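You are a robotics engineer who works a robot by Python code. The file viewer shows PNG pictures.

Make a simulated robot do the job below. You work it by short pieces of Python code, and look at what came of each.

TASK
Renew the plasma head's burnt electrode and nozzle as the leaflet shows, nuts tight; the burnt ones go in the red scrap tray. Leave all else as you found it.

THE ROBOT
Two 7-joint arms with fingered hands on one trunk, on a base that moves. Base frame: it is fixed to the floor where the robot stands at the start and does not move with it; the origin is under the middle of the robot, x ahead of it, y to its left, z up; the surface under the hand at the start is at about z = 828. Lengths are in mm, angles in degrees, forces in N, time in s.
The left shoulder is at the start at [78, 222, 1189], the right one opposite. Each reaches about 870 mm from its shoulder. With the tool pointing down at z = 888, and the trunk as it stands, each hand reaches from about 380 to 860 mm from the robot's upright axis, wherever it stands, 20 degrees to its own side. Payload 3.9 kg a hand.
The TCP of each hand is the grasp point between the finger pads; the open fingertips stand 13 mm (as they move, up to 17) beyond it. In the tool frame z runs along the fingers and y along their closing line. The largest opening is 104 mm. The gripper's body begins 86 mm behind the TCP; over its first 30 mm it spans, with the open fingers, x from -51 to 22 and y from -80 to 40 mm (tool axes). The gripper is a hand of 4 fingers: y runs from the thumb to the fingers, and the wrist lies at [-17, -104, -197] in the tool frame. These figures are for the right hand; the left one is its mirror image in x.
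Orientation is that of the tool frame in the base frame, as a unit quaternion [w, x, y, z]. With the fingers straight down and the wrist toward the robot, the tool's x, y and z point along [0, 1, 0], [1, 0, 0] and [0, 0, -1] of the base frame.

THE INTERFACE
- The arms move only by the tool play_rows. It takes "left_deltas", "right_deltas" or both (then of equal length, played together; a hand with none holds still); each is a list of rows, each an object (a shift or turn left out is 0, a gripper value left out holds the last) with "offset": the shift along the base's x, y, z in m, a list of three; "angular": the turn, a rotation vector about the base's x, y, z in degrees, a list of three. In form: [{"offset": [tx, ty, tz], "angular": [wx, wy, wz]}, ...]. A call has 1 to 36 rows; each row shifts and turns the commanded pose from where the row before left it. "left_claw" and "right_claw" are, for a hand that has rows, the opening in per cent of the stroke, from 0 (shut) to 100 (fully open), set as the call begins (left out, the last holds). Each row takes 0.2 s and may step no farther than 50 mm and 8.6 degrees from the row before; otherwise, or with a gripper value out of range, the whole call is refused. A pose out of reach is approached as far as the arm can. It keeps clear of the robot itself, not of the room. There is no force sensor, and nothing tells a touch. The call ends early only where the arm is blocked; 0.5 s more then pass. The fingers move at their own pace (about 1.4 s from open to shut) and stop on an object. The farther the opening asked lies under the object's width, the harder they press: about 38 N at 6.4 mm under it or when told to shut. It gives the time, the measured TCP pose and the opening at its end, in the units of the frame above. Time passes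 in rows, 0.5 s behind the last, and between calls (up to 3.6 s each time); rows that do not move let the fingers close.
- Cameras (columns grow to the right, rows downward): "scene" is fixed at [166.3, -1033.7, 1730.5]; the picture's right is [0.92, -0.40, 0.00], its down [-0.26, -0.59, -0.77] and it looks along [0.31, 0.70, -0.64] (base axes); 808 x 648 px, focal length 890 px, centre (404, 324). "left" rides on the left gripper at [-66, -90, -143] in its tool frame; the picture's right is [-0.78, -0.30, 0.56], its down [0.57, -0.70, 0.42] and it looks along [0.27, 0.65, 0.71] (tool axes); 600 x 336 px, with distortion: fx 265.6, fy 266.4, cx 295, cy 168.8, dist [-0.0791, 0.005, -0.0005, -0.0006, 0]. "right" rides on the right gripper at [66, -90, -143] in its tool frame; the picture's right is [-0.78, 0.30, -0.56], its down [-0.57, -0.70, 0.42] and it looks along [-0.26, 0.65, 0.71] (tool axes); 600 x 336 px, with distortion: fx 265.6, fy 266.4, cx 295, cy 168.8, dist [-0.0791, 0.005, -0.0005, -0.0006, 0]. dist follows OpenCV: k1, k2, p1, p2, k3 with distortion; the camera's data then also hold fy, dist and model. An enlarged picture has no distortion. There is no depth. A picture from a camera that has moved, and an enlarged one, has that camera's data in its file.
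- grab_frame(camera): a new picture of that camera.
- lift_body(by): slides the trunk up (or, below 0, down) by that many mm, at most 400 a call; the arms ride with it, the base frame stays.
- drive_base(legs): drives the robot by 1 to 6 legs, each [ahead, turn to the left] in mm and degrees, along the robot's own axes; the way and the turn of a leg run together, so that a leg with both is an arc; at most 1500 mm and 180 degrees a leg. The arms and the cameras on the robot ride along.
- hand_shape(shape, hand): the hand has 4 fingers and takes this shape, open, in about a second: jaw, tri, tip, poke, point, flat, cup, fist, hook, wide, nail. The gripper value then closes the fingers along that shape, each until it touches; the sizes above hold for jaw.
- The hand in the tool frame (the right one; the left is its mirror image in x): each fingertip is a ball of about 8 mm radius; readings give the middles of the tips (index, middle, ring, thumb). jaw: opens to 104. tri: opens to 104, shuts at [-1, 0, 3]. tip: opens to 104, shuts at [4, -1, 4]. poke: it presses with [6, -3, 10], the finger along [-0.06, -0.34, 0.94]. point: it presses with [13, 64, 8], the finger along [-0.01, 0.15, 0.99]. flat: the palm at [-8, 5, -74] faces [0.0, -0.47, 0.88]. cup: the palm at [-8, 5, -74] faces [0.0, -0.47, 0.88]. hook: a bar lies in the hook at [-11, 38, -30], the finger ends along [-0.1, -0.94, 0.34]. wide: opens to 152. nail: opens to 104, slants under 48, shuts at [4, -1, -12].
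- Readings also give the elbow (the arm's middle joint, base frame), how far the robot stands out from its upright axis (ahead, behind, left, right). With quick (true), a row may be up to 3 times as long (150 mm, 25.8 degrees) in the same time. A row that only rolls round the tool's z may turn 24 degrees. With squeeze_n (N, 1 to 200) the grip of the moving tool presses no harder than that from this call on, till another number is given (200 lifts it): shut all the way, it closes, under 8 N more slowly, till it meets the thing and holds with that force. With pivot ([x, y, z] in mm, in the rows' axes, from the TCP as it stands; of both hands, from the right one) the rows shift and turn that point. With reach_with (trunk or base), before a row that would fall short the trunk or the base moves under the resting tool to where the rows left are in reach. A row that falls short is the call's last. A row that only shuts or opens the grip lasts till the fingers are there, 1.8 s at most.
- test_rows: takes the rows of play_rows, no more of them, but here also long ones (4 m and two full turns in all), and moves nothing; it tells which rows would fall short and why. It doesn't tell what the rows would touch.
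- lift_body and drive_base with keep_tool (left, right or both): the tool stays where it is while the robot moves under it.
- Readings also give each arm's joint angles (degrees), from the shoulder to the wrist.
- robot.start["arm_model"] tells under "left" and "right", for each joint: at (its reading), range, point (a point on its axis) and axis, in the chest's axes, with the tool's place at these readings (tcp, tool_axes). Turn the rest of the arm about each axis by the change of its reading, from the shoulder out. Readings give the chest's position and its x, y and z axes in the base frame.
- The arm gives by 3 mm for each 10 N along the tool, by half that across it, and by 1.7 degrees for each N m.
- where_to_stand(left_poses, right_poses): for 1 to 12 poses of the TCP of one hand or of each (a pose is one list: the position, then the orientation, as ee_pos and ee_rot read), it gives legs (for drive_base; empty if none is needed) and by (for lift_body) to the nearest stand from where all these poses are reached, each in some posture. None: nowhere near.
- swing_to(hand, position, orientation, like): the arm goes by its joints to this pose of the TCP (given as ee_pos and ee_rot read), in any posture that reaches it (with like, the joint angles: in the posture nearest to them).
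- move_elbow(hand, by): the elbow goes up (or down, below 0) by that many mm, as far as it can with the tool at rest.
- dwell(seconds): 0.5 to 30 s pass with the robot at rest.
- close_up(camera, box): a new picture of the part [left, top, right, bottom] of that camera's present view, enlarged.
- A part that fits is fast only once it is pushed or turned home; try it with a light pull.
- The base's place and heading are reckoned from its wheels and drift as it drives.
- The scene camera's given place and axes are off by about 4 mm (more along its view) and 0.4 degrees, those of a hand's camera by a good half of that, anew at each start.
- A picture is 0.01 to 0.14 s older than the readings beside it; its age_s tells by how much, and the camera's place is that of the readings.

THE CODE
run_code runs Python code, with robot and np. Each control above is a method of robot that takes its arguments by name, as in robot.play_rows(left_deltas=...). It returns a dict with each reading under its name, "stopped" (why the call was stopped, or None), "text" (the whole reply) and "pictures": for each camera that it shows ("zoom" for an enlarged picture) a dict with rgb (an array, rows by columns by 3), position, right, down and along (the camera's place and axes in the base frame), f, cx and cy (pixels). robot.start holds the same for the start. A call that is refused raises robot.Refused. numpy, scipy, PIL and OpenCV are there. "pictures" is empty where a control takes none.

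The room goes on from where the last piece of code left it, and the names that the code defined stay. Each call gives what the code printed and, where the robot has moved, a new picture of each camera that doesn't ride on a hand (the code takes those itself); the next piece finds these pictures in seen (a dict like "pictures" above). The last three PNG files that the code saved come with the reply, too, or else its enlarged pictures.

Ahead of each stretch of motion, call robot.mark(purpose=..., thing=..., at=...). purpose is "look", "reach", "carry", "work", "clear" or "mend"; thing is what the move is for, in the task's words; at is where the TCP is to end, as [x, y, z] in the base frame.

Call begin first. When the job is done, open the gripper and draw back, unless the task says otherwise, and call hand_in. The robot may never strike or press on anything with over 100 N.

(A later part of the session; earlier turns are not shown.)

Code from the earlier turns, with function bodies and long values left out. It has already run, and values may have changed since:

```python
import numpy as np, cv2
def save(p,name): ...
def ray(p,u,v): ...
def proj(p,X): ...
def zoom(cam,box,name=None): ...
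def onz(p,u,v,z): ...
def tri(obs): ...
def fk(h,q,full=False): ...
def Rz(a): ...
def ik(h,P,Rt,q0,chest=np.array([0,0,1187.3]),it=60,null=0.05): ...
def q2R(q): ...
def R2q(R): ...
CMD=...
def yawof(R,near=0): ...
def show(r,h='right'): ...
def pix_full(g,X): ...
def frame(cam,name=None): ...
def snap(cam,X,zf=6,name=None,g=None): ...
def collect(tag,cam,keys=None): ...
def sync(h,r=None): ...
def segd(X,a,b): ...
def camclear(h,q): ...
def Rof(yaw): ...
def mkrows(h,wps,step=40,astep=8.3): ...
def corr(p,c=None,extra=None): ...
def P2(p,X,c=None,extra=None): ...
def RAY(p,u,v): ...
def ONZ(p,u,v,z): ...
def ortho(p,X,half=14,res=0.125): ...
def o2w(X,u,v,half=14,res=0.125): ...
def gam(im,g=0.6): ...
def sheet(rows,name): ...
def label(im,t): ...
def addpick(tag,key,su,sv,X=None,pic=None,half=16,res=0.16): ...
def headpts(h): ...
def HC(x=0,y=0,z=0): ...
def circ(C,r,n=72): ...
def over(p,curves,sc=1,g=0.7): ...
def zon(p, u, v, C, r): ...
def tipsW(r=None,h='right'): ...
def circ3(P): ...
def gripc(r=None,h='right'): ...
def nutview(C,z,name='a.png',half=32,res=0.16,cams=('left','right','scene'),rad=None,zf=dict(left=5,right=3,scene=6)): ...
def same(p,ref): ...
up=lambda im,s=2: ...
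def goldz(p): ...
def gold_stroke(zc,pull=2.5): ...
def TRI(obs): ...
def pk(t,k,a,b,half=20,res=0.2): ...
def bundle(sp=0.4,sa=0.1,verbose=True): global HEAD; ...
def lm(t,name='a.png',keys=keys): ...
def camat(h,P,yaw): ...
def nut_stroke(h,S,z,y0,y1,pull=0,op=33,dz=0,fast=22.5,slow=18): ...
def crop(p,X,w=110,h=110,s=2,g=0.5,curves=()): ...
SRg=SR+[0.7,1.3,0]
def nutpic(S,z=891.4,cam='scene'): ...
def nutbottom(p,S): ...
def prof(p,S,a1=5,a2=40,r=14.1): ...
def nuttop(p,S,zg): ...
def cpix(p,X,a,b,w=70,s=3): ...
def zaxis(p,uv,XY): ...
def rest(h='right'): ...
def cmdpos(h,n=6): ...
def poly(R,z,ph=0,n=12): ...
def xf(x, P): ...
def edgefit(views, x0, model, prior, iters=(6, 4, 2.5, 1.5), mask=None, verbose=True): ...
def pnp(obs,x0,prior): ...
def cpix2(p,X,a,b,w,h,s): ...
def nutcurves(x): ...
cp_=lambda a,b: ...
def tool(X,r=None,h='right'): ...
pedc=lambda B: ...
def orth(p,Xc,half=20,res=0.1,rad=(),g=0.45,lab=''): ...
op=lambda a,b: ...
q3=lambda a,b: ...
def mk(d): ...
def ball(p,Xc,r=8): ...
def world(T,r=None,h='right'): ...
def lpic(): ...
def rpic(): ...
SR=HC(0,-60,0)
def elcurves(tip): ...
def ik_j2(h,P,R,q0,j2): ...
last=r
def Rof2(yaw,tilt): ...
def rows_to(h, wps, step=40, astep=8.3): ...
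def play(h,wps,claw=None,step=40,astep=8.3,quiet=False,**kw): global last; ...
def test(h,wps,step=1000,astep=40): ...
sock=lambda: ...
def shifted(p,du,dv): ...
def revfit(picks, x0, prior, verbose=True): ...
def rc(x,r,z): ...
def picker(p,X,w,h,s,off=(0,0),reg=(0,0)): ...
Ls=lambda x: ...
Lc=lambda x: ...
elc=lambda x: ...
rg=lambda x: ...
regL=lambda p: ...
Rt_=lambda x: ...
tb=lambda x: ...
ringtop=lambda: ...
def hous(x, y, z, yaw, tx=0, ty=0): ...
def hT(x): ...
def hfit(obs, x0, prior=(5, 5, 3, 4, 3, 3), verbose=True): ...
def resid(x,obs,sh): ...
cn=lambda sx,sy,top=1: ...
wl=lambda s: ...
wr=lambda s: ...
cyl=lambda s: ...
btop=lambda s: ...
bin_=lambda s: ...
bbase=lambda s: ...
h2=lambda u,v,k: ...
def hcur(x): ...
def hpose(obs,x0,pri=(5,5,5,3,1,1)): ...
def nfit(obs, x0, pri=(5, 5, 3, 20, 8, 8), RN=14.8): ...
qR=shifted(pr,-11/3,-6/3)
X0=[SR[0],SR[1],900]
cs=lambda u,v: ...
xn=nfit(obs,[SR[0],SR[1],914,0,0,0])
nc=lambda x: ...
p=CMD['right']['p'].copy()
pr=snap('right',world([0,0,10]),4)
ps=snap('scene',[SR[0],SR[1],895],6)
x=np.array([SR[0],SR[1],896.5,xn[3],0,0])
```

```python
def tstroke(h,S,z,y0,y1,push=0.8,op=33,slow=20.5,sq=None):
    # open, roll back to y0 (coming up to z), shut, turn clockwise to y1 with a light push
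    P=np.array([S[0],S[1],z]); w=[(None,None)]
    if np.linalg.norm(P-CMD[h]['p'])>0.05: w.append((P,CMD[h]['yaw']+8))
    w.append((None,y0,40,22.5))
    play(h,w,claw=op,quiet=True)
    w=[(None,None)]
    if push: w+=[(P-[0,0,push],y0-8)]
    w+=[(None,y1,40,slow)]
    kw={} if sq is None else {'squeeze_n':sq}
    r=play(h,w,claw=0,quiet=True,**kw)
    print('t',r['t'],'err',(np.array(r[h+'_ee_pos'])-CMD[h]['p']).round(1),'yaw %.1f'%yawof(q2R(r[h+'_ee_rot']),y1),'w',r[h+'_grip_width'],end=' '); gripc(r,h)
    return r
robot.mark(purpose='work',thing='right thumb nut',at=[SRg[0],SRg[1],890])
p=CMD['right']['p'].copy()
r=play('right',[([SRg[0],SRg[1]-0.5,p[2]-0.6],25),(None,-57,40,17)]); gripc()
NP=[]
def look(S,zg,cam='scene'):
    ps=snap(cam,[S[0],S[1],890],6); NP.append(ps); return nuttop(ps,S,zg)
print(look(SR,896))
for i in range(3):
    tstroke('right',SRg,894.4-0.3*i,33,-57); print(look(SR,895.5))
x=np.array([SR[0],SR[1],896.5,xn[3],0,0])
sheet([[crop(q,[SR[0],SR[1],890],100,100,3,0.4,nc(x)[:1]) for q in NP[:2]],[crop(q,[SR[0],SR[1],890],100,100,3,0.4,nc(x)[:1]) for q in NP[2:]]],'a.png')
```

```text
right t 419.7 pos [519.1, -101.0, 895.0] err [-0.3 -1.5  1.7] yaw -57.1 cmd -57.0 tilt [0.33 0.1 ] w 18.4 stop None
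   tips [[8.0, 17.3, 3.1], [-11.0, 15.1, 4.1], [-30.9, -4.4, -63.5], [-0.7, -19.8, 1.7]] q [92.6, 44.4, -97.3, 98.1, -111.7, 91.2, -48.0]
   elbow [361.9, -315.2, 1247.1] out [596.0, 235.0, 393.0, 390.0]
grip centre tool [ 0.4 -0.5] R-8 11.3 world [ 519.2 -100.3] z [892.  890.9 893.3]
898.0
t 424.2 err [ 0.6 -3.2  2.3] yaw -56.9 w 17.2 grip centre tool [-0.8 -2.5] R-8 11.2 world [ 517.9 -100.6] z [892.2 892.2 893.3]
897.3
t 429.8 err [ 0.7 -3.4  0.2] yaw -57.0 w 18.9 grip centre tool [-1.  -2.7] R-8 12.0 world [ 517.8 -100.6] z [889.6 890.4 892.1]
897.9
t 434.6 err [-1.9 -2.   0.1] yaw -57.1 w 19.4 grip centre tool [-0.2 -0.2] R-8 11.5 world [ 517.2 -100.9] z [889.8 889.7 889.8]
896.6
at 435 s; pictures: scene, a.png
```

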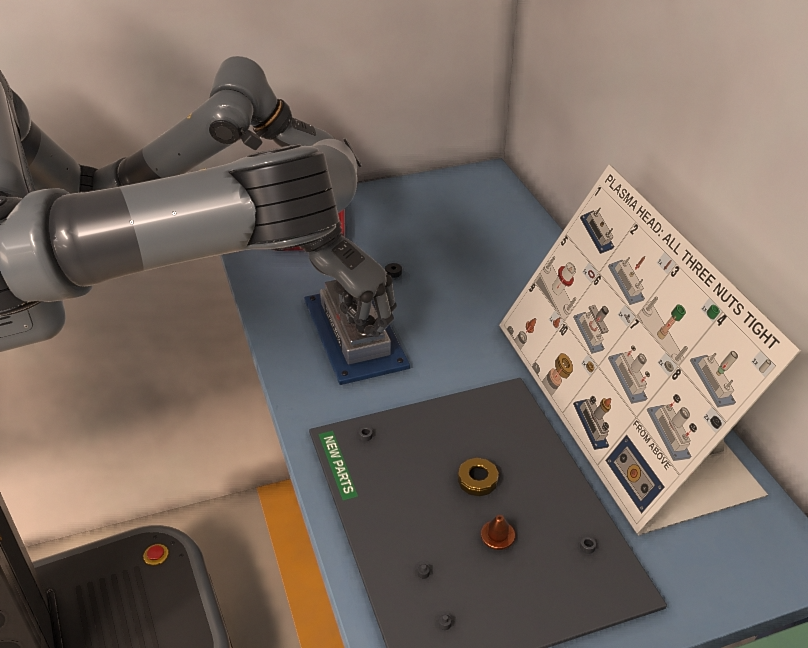

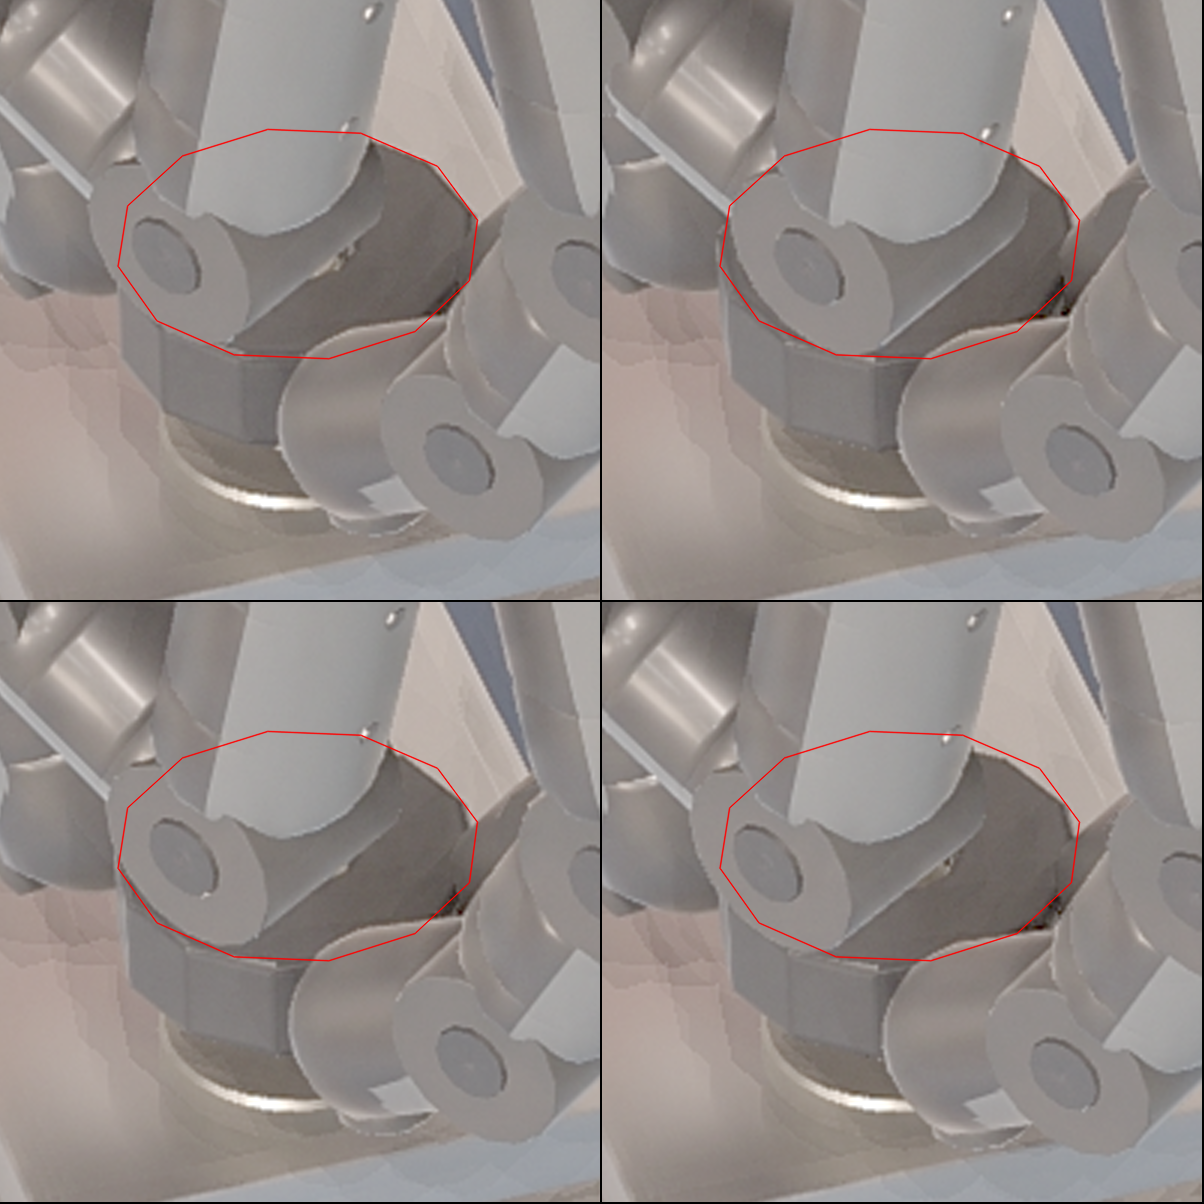

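```python
def tstroke(h,S,z,y0,y1,push=0.8,op=33,slow=20.5,sq=None,pic=None):
    P=np.array([S[0],S[1],z]); w=[(None,None)]
    if np.linalg.norm(P-CMD[h]['p'])>0.05: w.append((P,CMD[h]['yaw']+8))
    w.append((None,y0,40,22.5))
    play(h,w,claw=op,quiet=True)
    if pic: pic()
    w=[(None,None)]
    if push: w+=[(P-[0,0,push],y0-8)]
    w+=[(None,y1,40,slow)]
    kw={} if sq is None else {'squeeze_n':sq}
    r=play(h,w,claw=0,quiet=True,**kw)
    print('t',r['t'],'err',(np.array(r[h+'_ee_pos'])-CMD[h]['p']).round(1),'yaw %.1f'%yawof(q2R(r[h+'_ee_rot']),y1),'w',r[h+'_grip_width'],end=' '); gripc(r,h)
    return r
NP=[]
def picR():
    ps=snap('scene',[SR[0],SR[1],890],6); NP.append(ps); print('top',nuttop(ps,SR,893),end=' ')
for i in range(4):
    tstroke('right',SRg,893.6-0.3*i,33,-57,push=0,sq=200,pic=picR)
x=np.array([SR[0],SR[1],896.5,xn[3],0,0])
sheet([[crop(q,[SR[0],SR[1],890],100,100,3,0.4,nc(x)[:1]) for q in NP[:2]],[crop(q,[SR[0],SR[1],890],100,100,3,0.4,nc(x)[:1]) for q in NP[2:]]],'a.png')
```

```text
top 894.4 t 439.6 err [ 2.7 -1.2  0. ] yaw -57.3 w 14.0 grip centre tool [-2.9 -1.7] R-8 10.7 world [ 518.8 -100.4] z [890.  889.8 890.1]
top 893.9 t 444.9 err [ 3.2 -1.7 -1.4] yaw -57.1 w 16.3 grip centre tool [-3.3 -1.5] R-8 11.3 world [ 519.  -101.3] z [888.4 887.2 890. ]
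top 893.8 t 449.8 err [ 1.6 -3.4  1.2] yaw -56.9 w 14.3 grip centre tool [-1.7 -2.3] R-8 11.2 world [ 518.3 -101.4] z [890.2 890.  892.4]
top 893.3 t 454.5 err [-0.  -1.5  0.1] yaw -57.0 w 16.2 grip centre tool [-1.7  0. ] R-8 11.0 world [ 518.  -101.5] z [889.2 888.6 891.3]
at 454 s; pictures: scene, a.png
```

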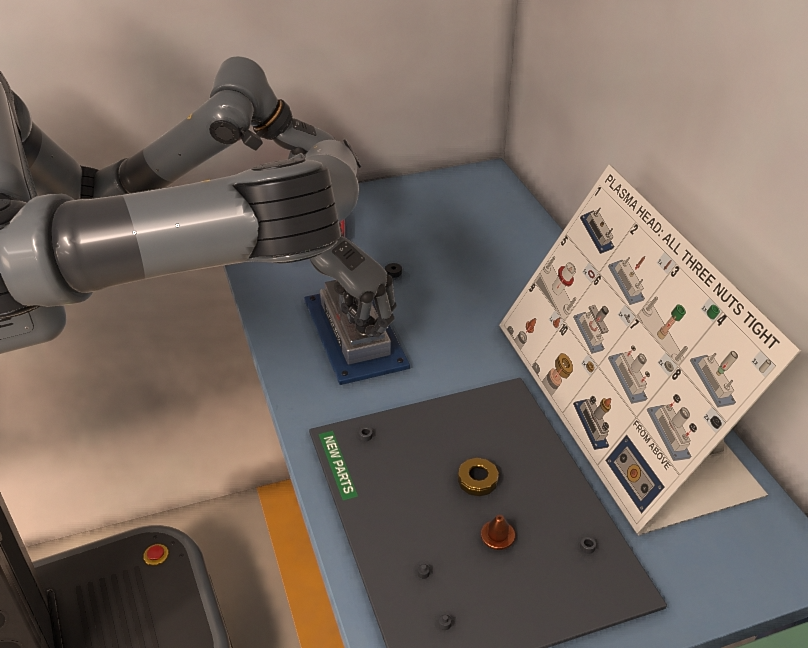

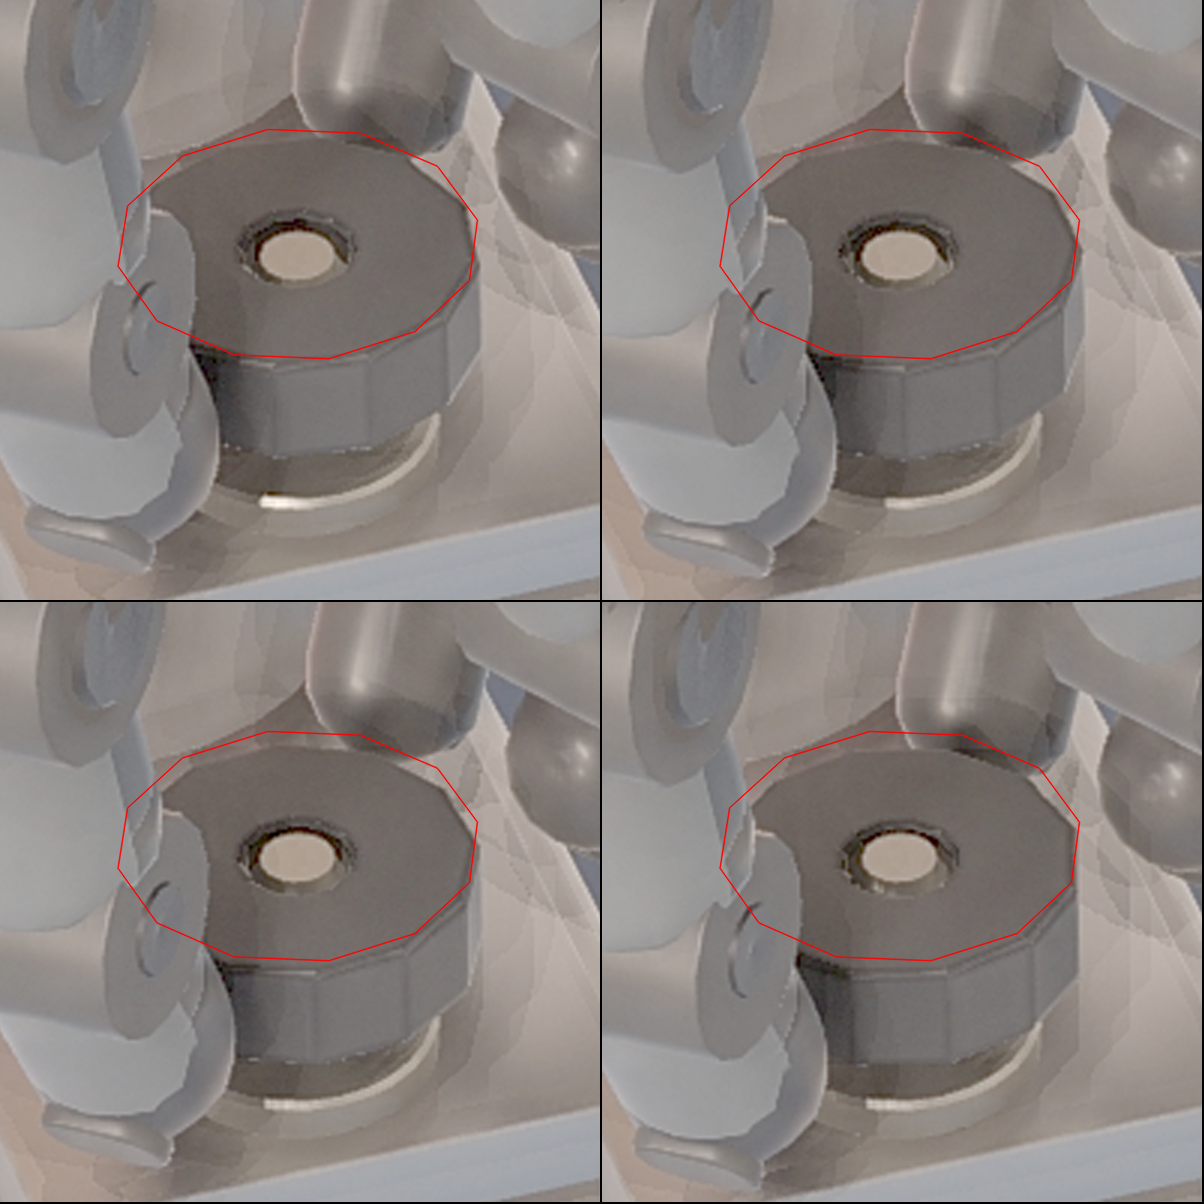

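```python
NP=[]
def picR():
    ps=snap('scene',[SR[0],SR[1],890],6); NP.append(ps); print('top',nuttop(ps,SR,891.5),end=' ')
for i in range(6):
    tstroke('right',SRg,892.4-0.31*i,33,-57,push=0,pic=picR)
x=np.array([SR[0],SR[1],891.4,xn[3],0,0])
sheet([[crop(q,[SR[0],SR[1],890],100,100,3,0.4,nc(x)[:1]) for q in NP[:3]],[crop(q,[SR[0],SR[1],890],100,100,3,0.4,nc(x)[:1]) for q in NP[3:]]],'a.png')
```

```text
top 894.1 t 459.6 err [ 0.8 -1.6 -1. ] yaw -57.1 w 16.8 grip centre tool [-1.1 -0.3] R-8 11.0 world [ 519.1 -100.9] z [887.5 888.  889. ]
top 893.8 t 464.7 err [ 1.2 -1.   0.3] yaw -57.4 w 15.7 grip centre tool [-0.6  0.1] R-8 10.6 world [ 520.1 -100.5] z [888.4 888.8 890. ]
top 892.5 t 469.3 err [-1.6 -2.1  0.3] yaw -56.6 w 16.6 grip centre tool [ 0.5 -0.4] R-8 11.2 world [ 518.  -100.5] z [887.6 888.7 889.9]
top 892.2 t 474.6 err [ 0.4 -3.   0.8] yaw -57.1 w 16.2 grip centre tool [-1.  -1.8] R-8 11.1 world [ 518. -101.] z [888.1 889.4 890.6]
top 891.9 t 479.6 err [ 1.8 -0.8  0.1] yaw -57.5 w 14.2 grip centre tool [-3.1 -0.6] R-8 10.5 world [ 518.2 -101. ] z [887.7 887.1 889.8]
top 891.6 t 484.7 err [ 2.  -1.3  1.4] yaw -57.1 w 14.7 grip centre tool [-3.2 -1.7] R-8 10.6 world [ 517.8 -100.6] z [887.3 888.  890.3]
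at 485 s; pictures: scene, a.png
```

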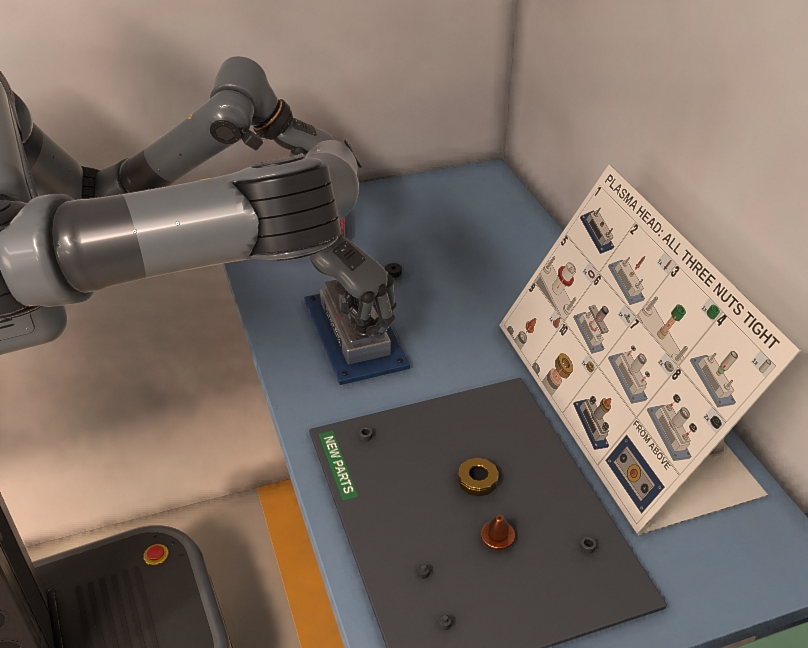

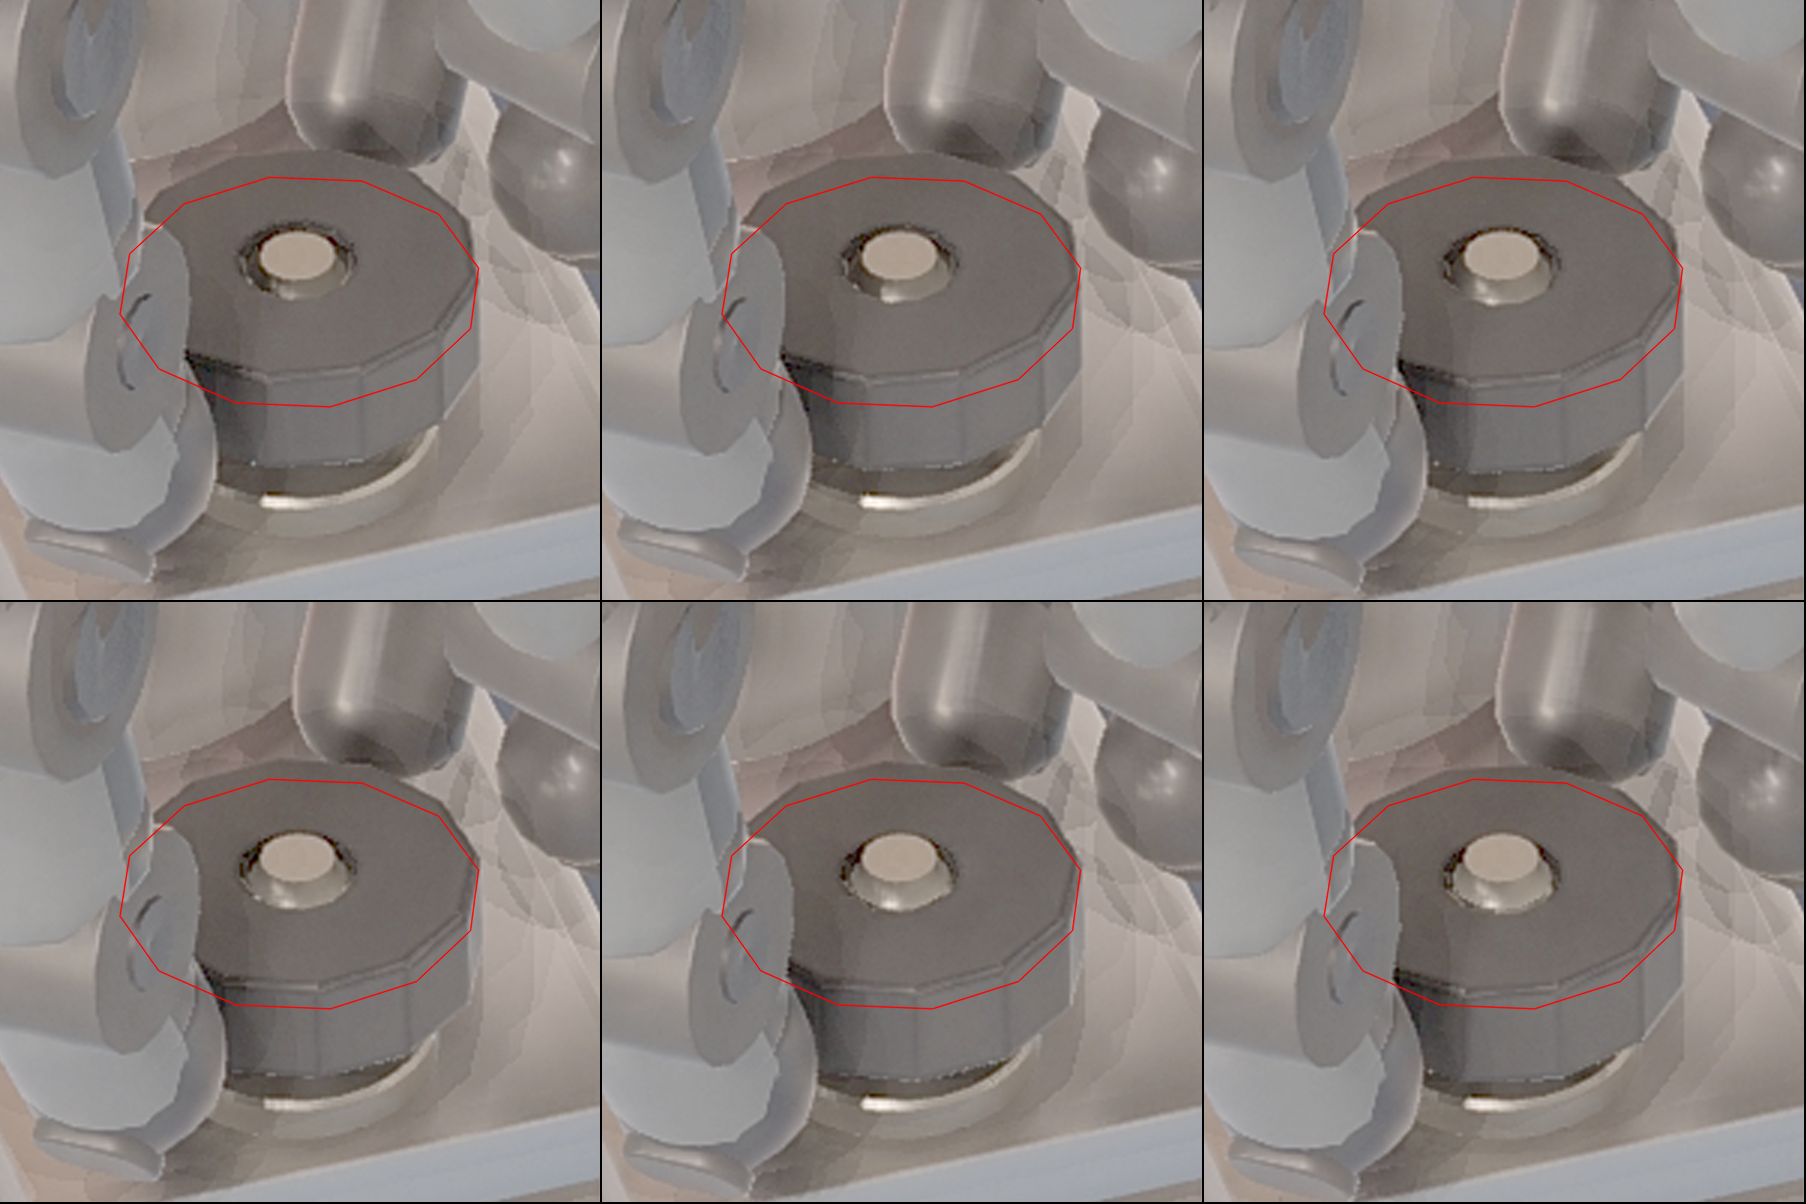

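```python
NP=NP[-1:]
for i in range(4):
    tstroke('right',SRg,max(890.6-0.31*i,890),33,-57,push=0,pic=picR,slow=15)
sheet([[crop(q,[SR[0],SR[1],888],80,80,4,0.4,nc(x)[:1]) for q in NP[:3]],[crop(q,[SR[0],SR[1],888],80,80,4,0.4,nc(x)[:1]) for q in NP[3:]]],'a.png')
```

```text
top 891.4 t 490.0 err [ 1.9 -1.6  0.3] yaw -57.2 w 15.5 grip centre tool [-3.1 -1.1] R-8 11.7 world [ 518.1 -101.4] z [886.5 886.8 889.1]
top 891.0 t 495.5 err [ 1.  -3.3  1.4] yaw -57.0 w 14.5 grip centre tool [ 0.1 -1.2] R-8 10.9 world [ 519.8 -101.3] z [887.2 887.6 889.2]
top 891.6 t 500.5 err [ 1.7 -1.5 -0.2] yaw -57.3 w 15.1 grip centre tool [-2.3 -1.2] R-8 10.9 world [ 518.6 -100.7] z [886.2 885.4 887. ]
top 890.6 t 505.2 err [ 0.7 -0.4  0.5] yaw -56.5 w 15.8 grip centre tool [-1.4  0.7] R-8 10.9 world [ 519.3 -100.8] z [887.2 886.2 888.8]
at 505 s; pictures: scene, a.png
```

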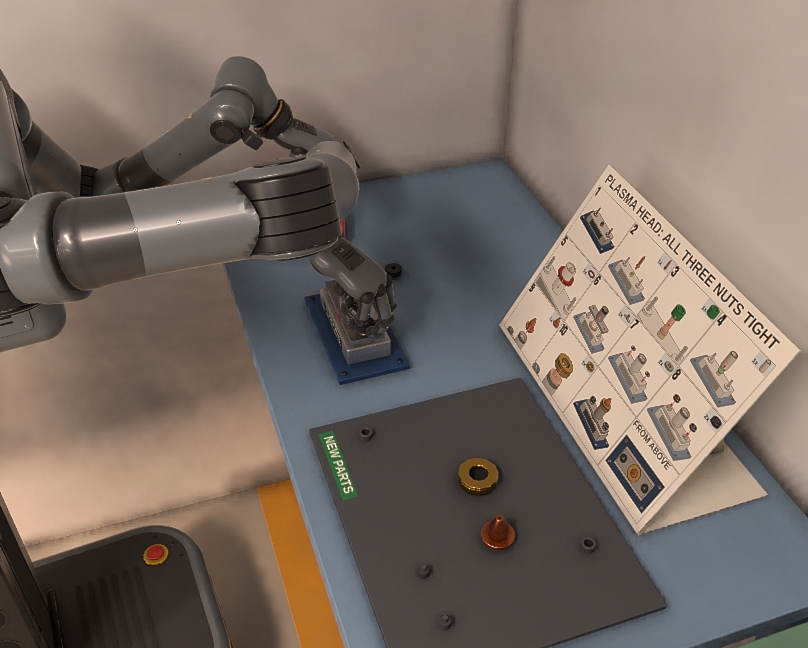

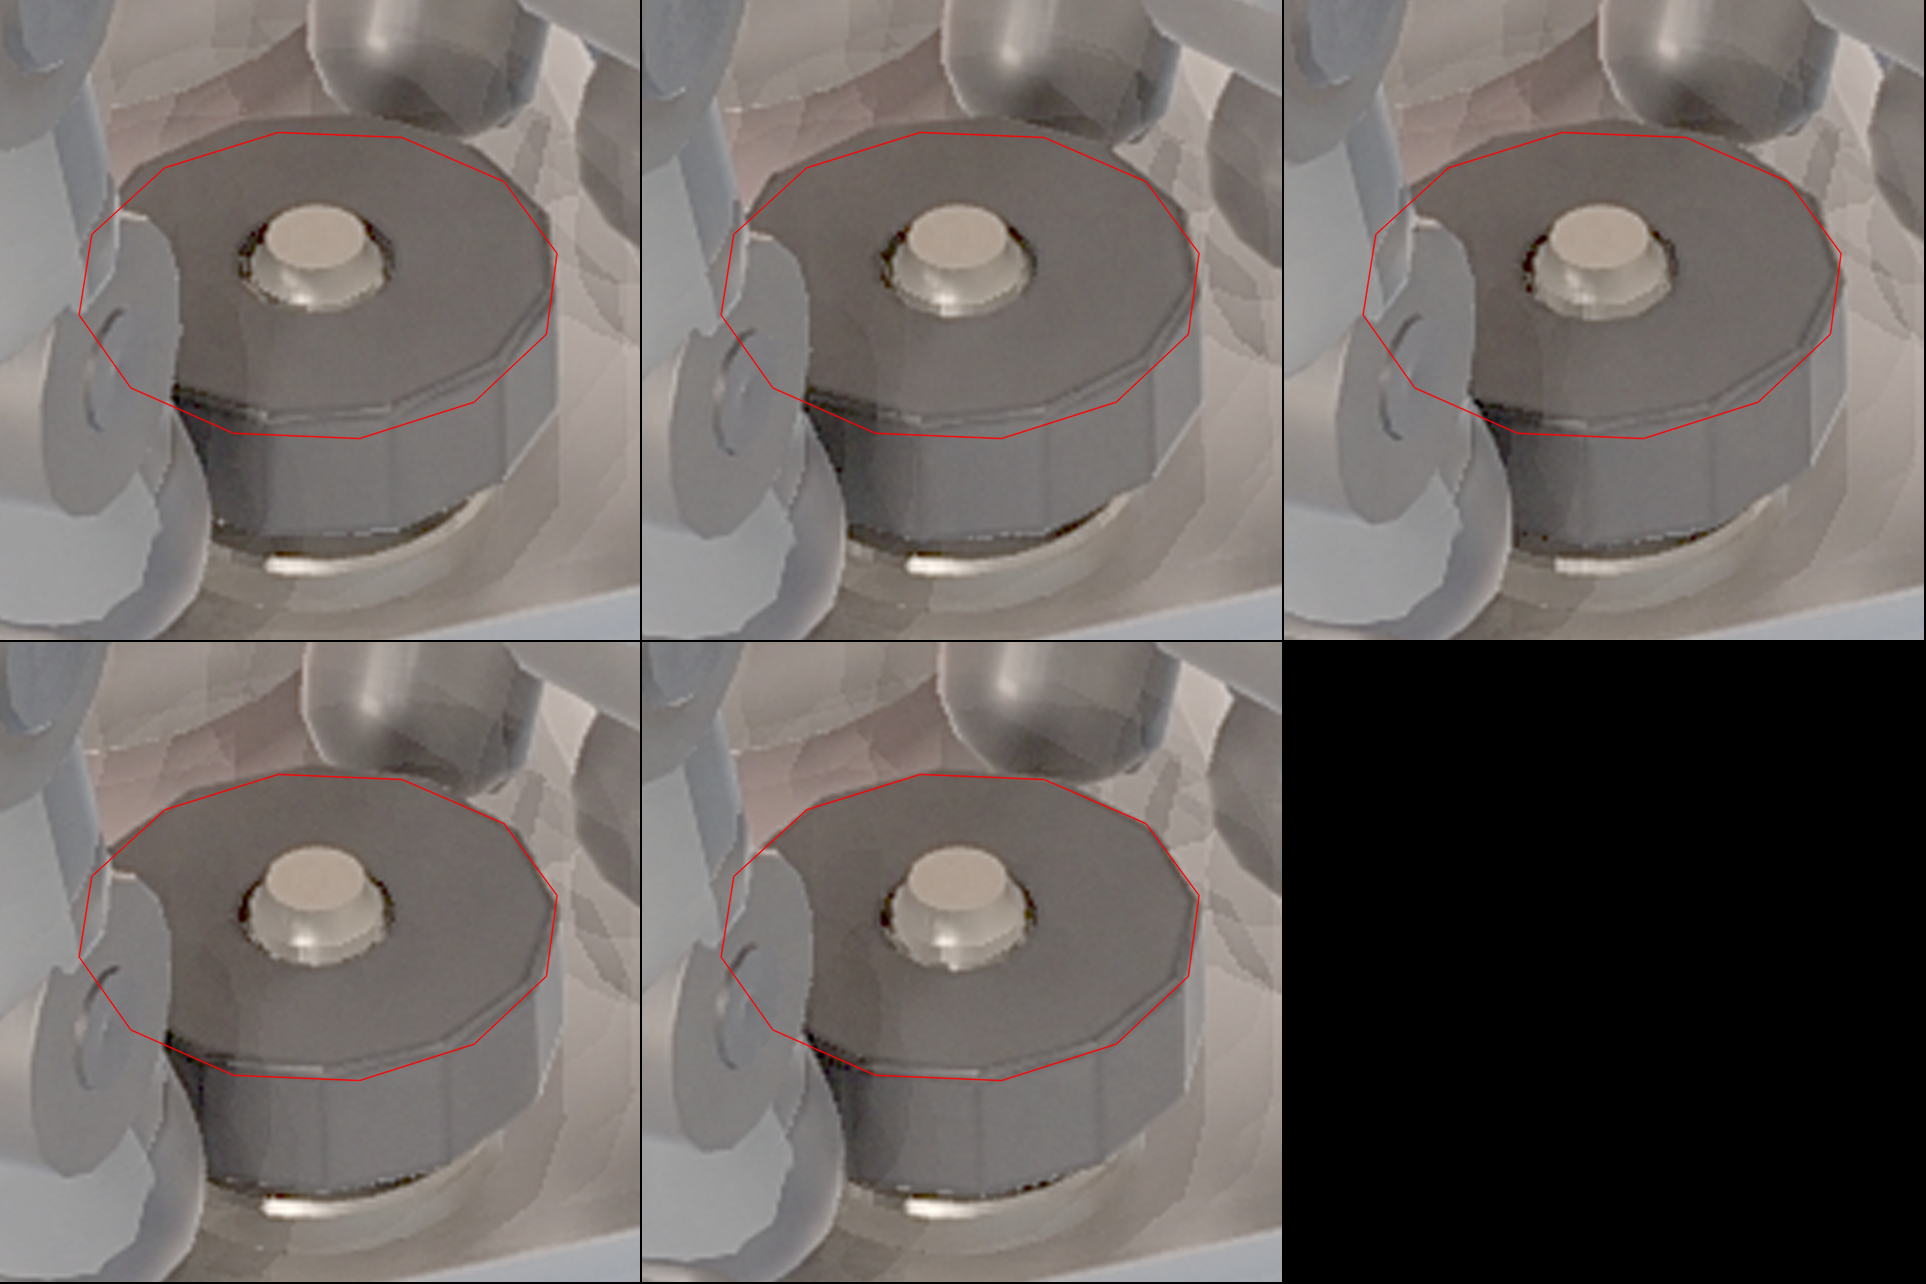

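```python
NP=NP[-2:]
tstroke('right',SRg,890,33,-57,push=0,pic=picR,slow=12)
print(last['right_fingertips'],last['right_joint angles'])
pr=snap('right',[SR[0],SR[1],890],4)
sheet([[crop(q,[SR[0],SR[1],888],80,80,4,0.4,nc(x)[:1]) for q in NP[:3]],[over(pr,[],1,0.4)]],'a.png')
```

```text
top 891.3 t 510.4 err [5.9 1.3 1.1] yaw -55.7 w 11.6 grip centre tool [-6.6 -2. ] R-8 11.2 world [518.8 -99.8] z [888.  886.3 888.7]
[[8.6, 9.8, 3.2], [-10.8, 16.8, 4.9], [-30.1, -4.8, -64.3], [-8.4, -21.1, 2.2]] [95.8, 43.1, -101.3, 97.3, -110.1, 87.9, -48.0]
at 510 s; pictures: scene, a.png
```

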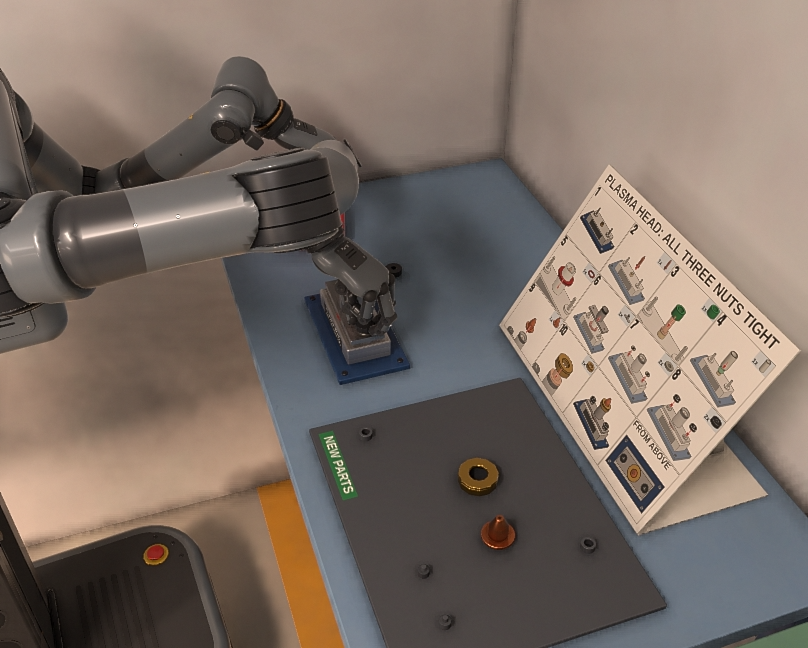

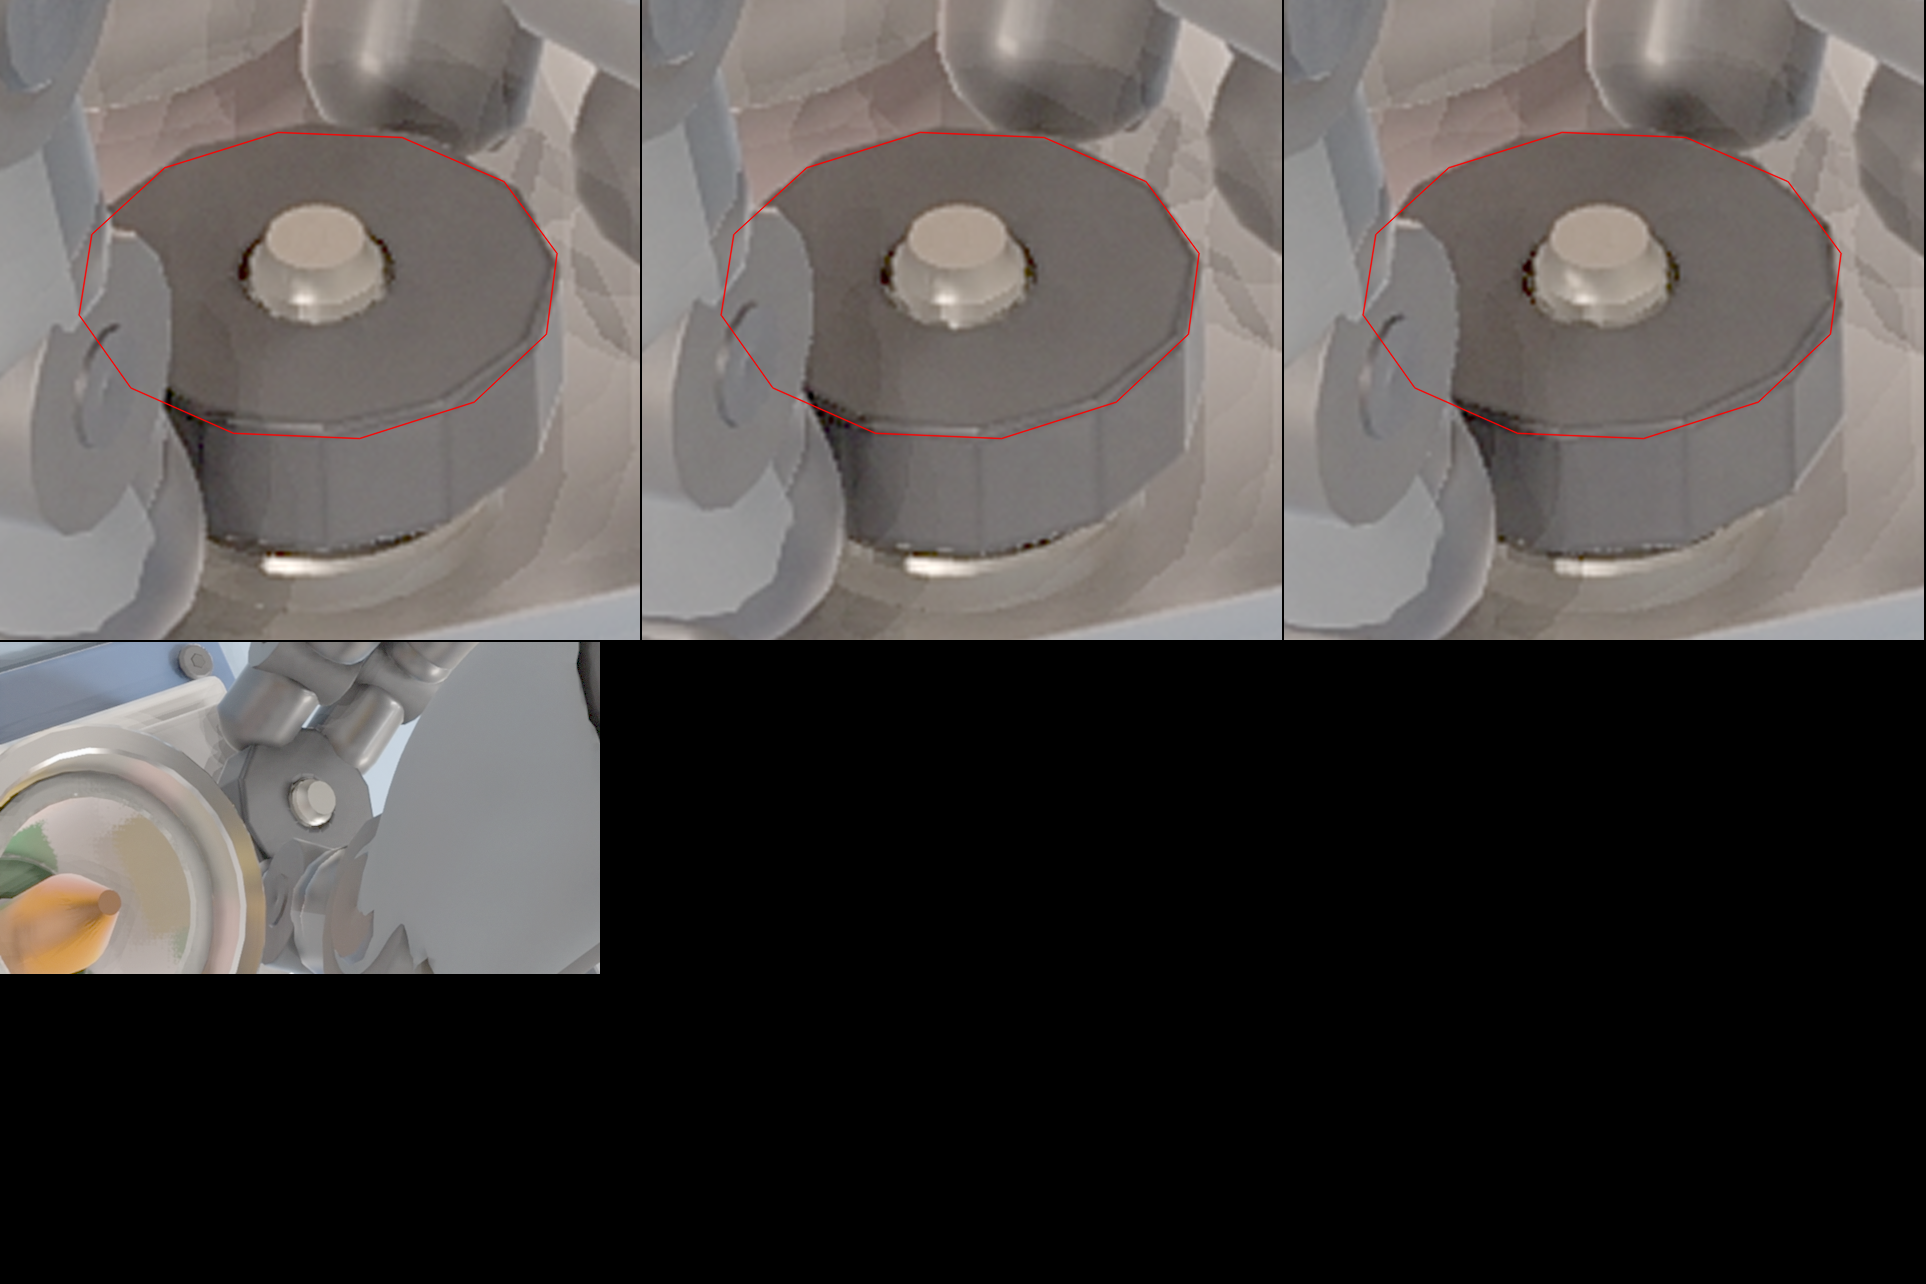

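```python
pz=snap('scene',[540,-475,845],6); NZ=np.array([540.2,-475.4])
cv=[circ([*NZ,838],20),circ([*NZ,869],3),circ([*NZ,851],12.5),circ([*NZ,828],16)]
sheet([[crop(pz,[540,-475,845],140,160,4,0.6,cv)]],'a.png')
pn=snap('scene',[638.6,75.1,835],6); pl=snap('left',[638.6,75.1,835],6)
cv=[circ([638.6,75.1,838],4.5),circ([638.6,75.1,838],14.5)]
sheet([[crop(pn,[638.6,75.1,835],80,80,6,0.4,cv),crop(pl,[638.6,75.1,835],120,120,4,0.4,cv)]],'b.png')
```

```text
at 510 s; pictures: a.png, b.png
```

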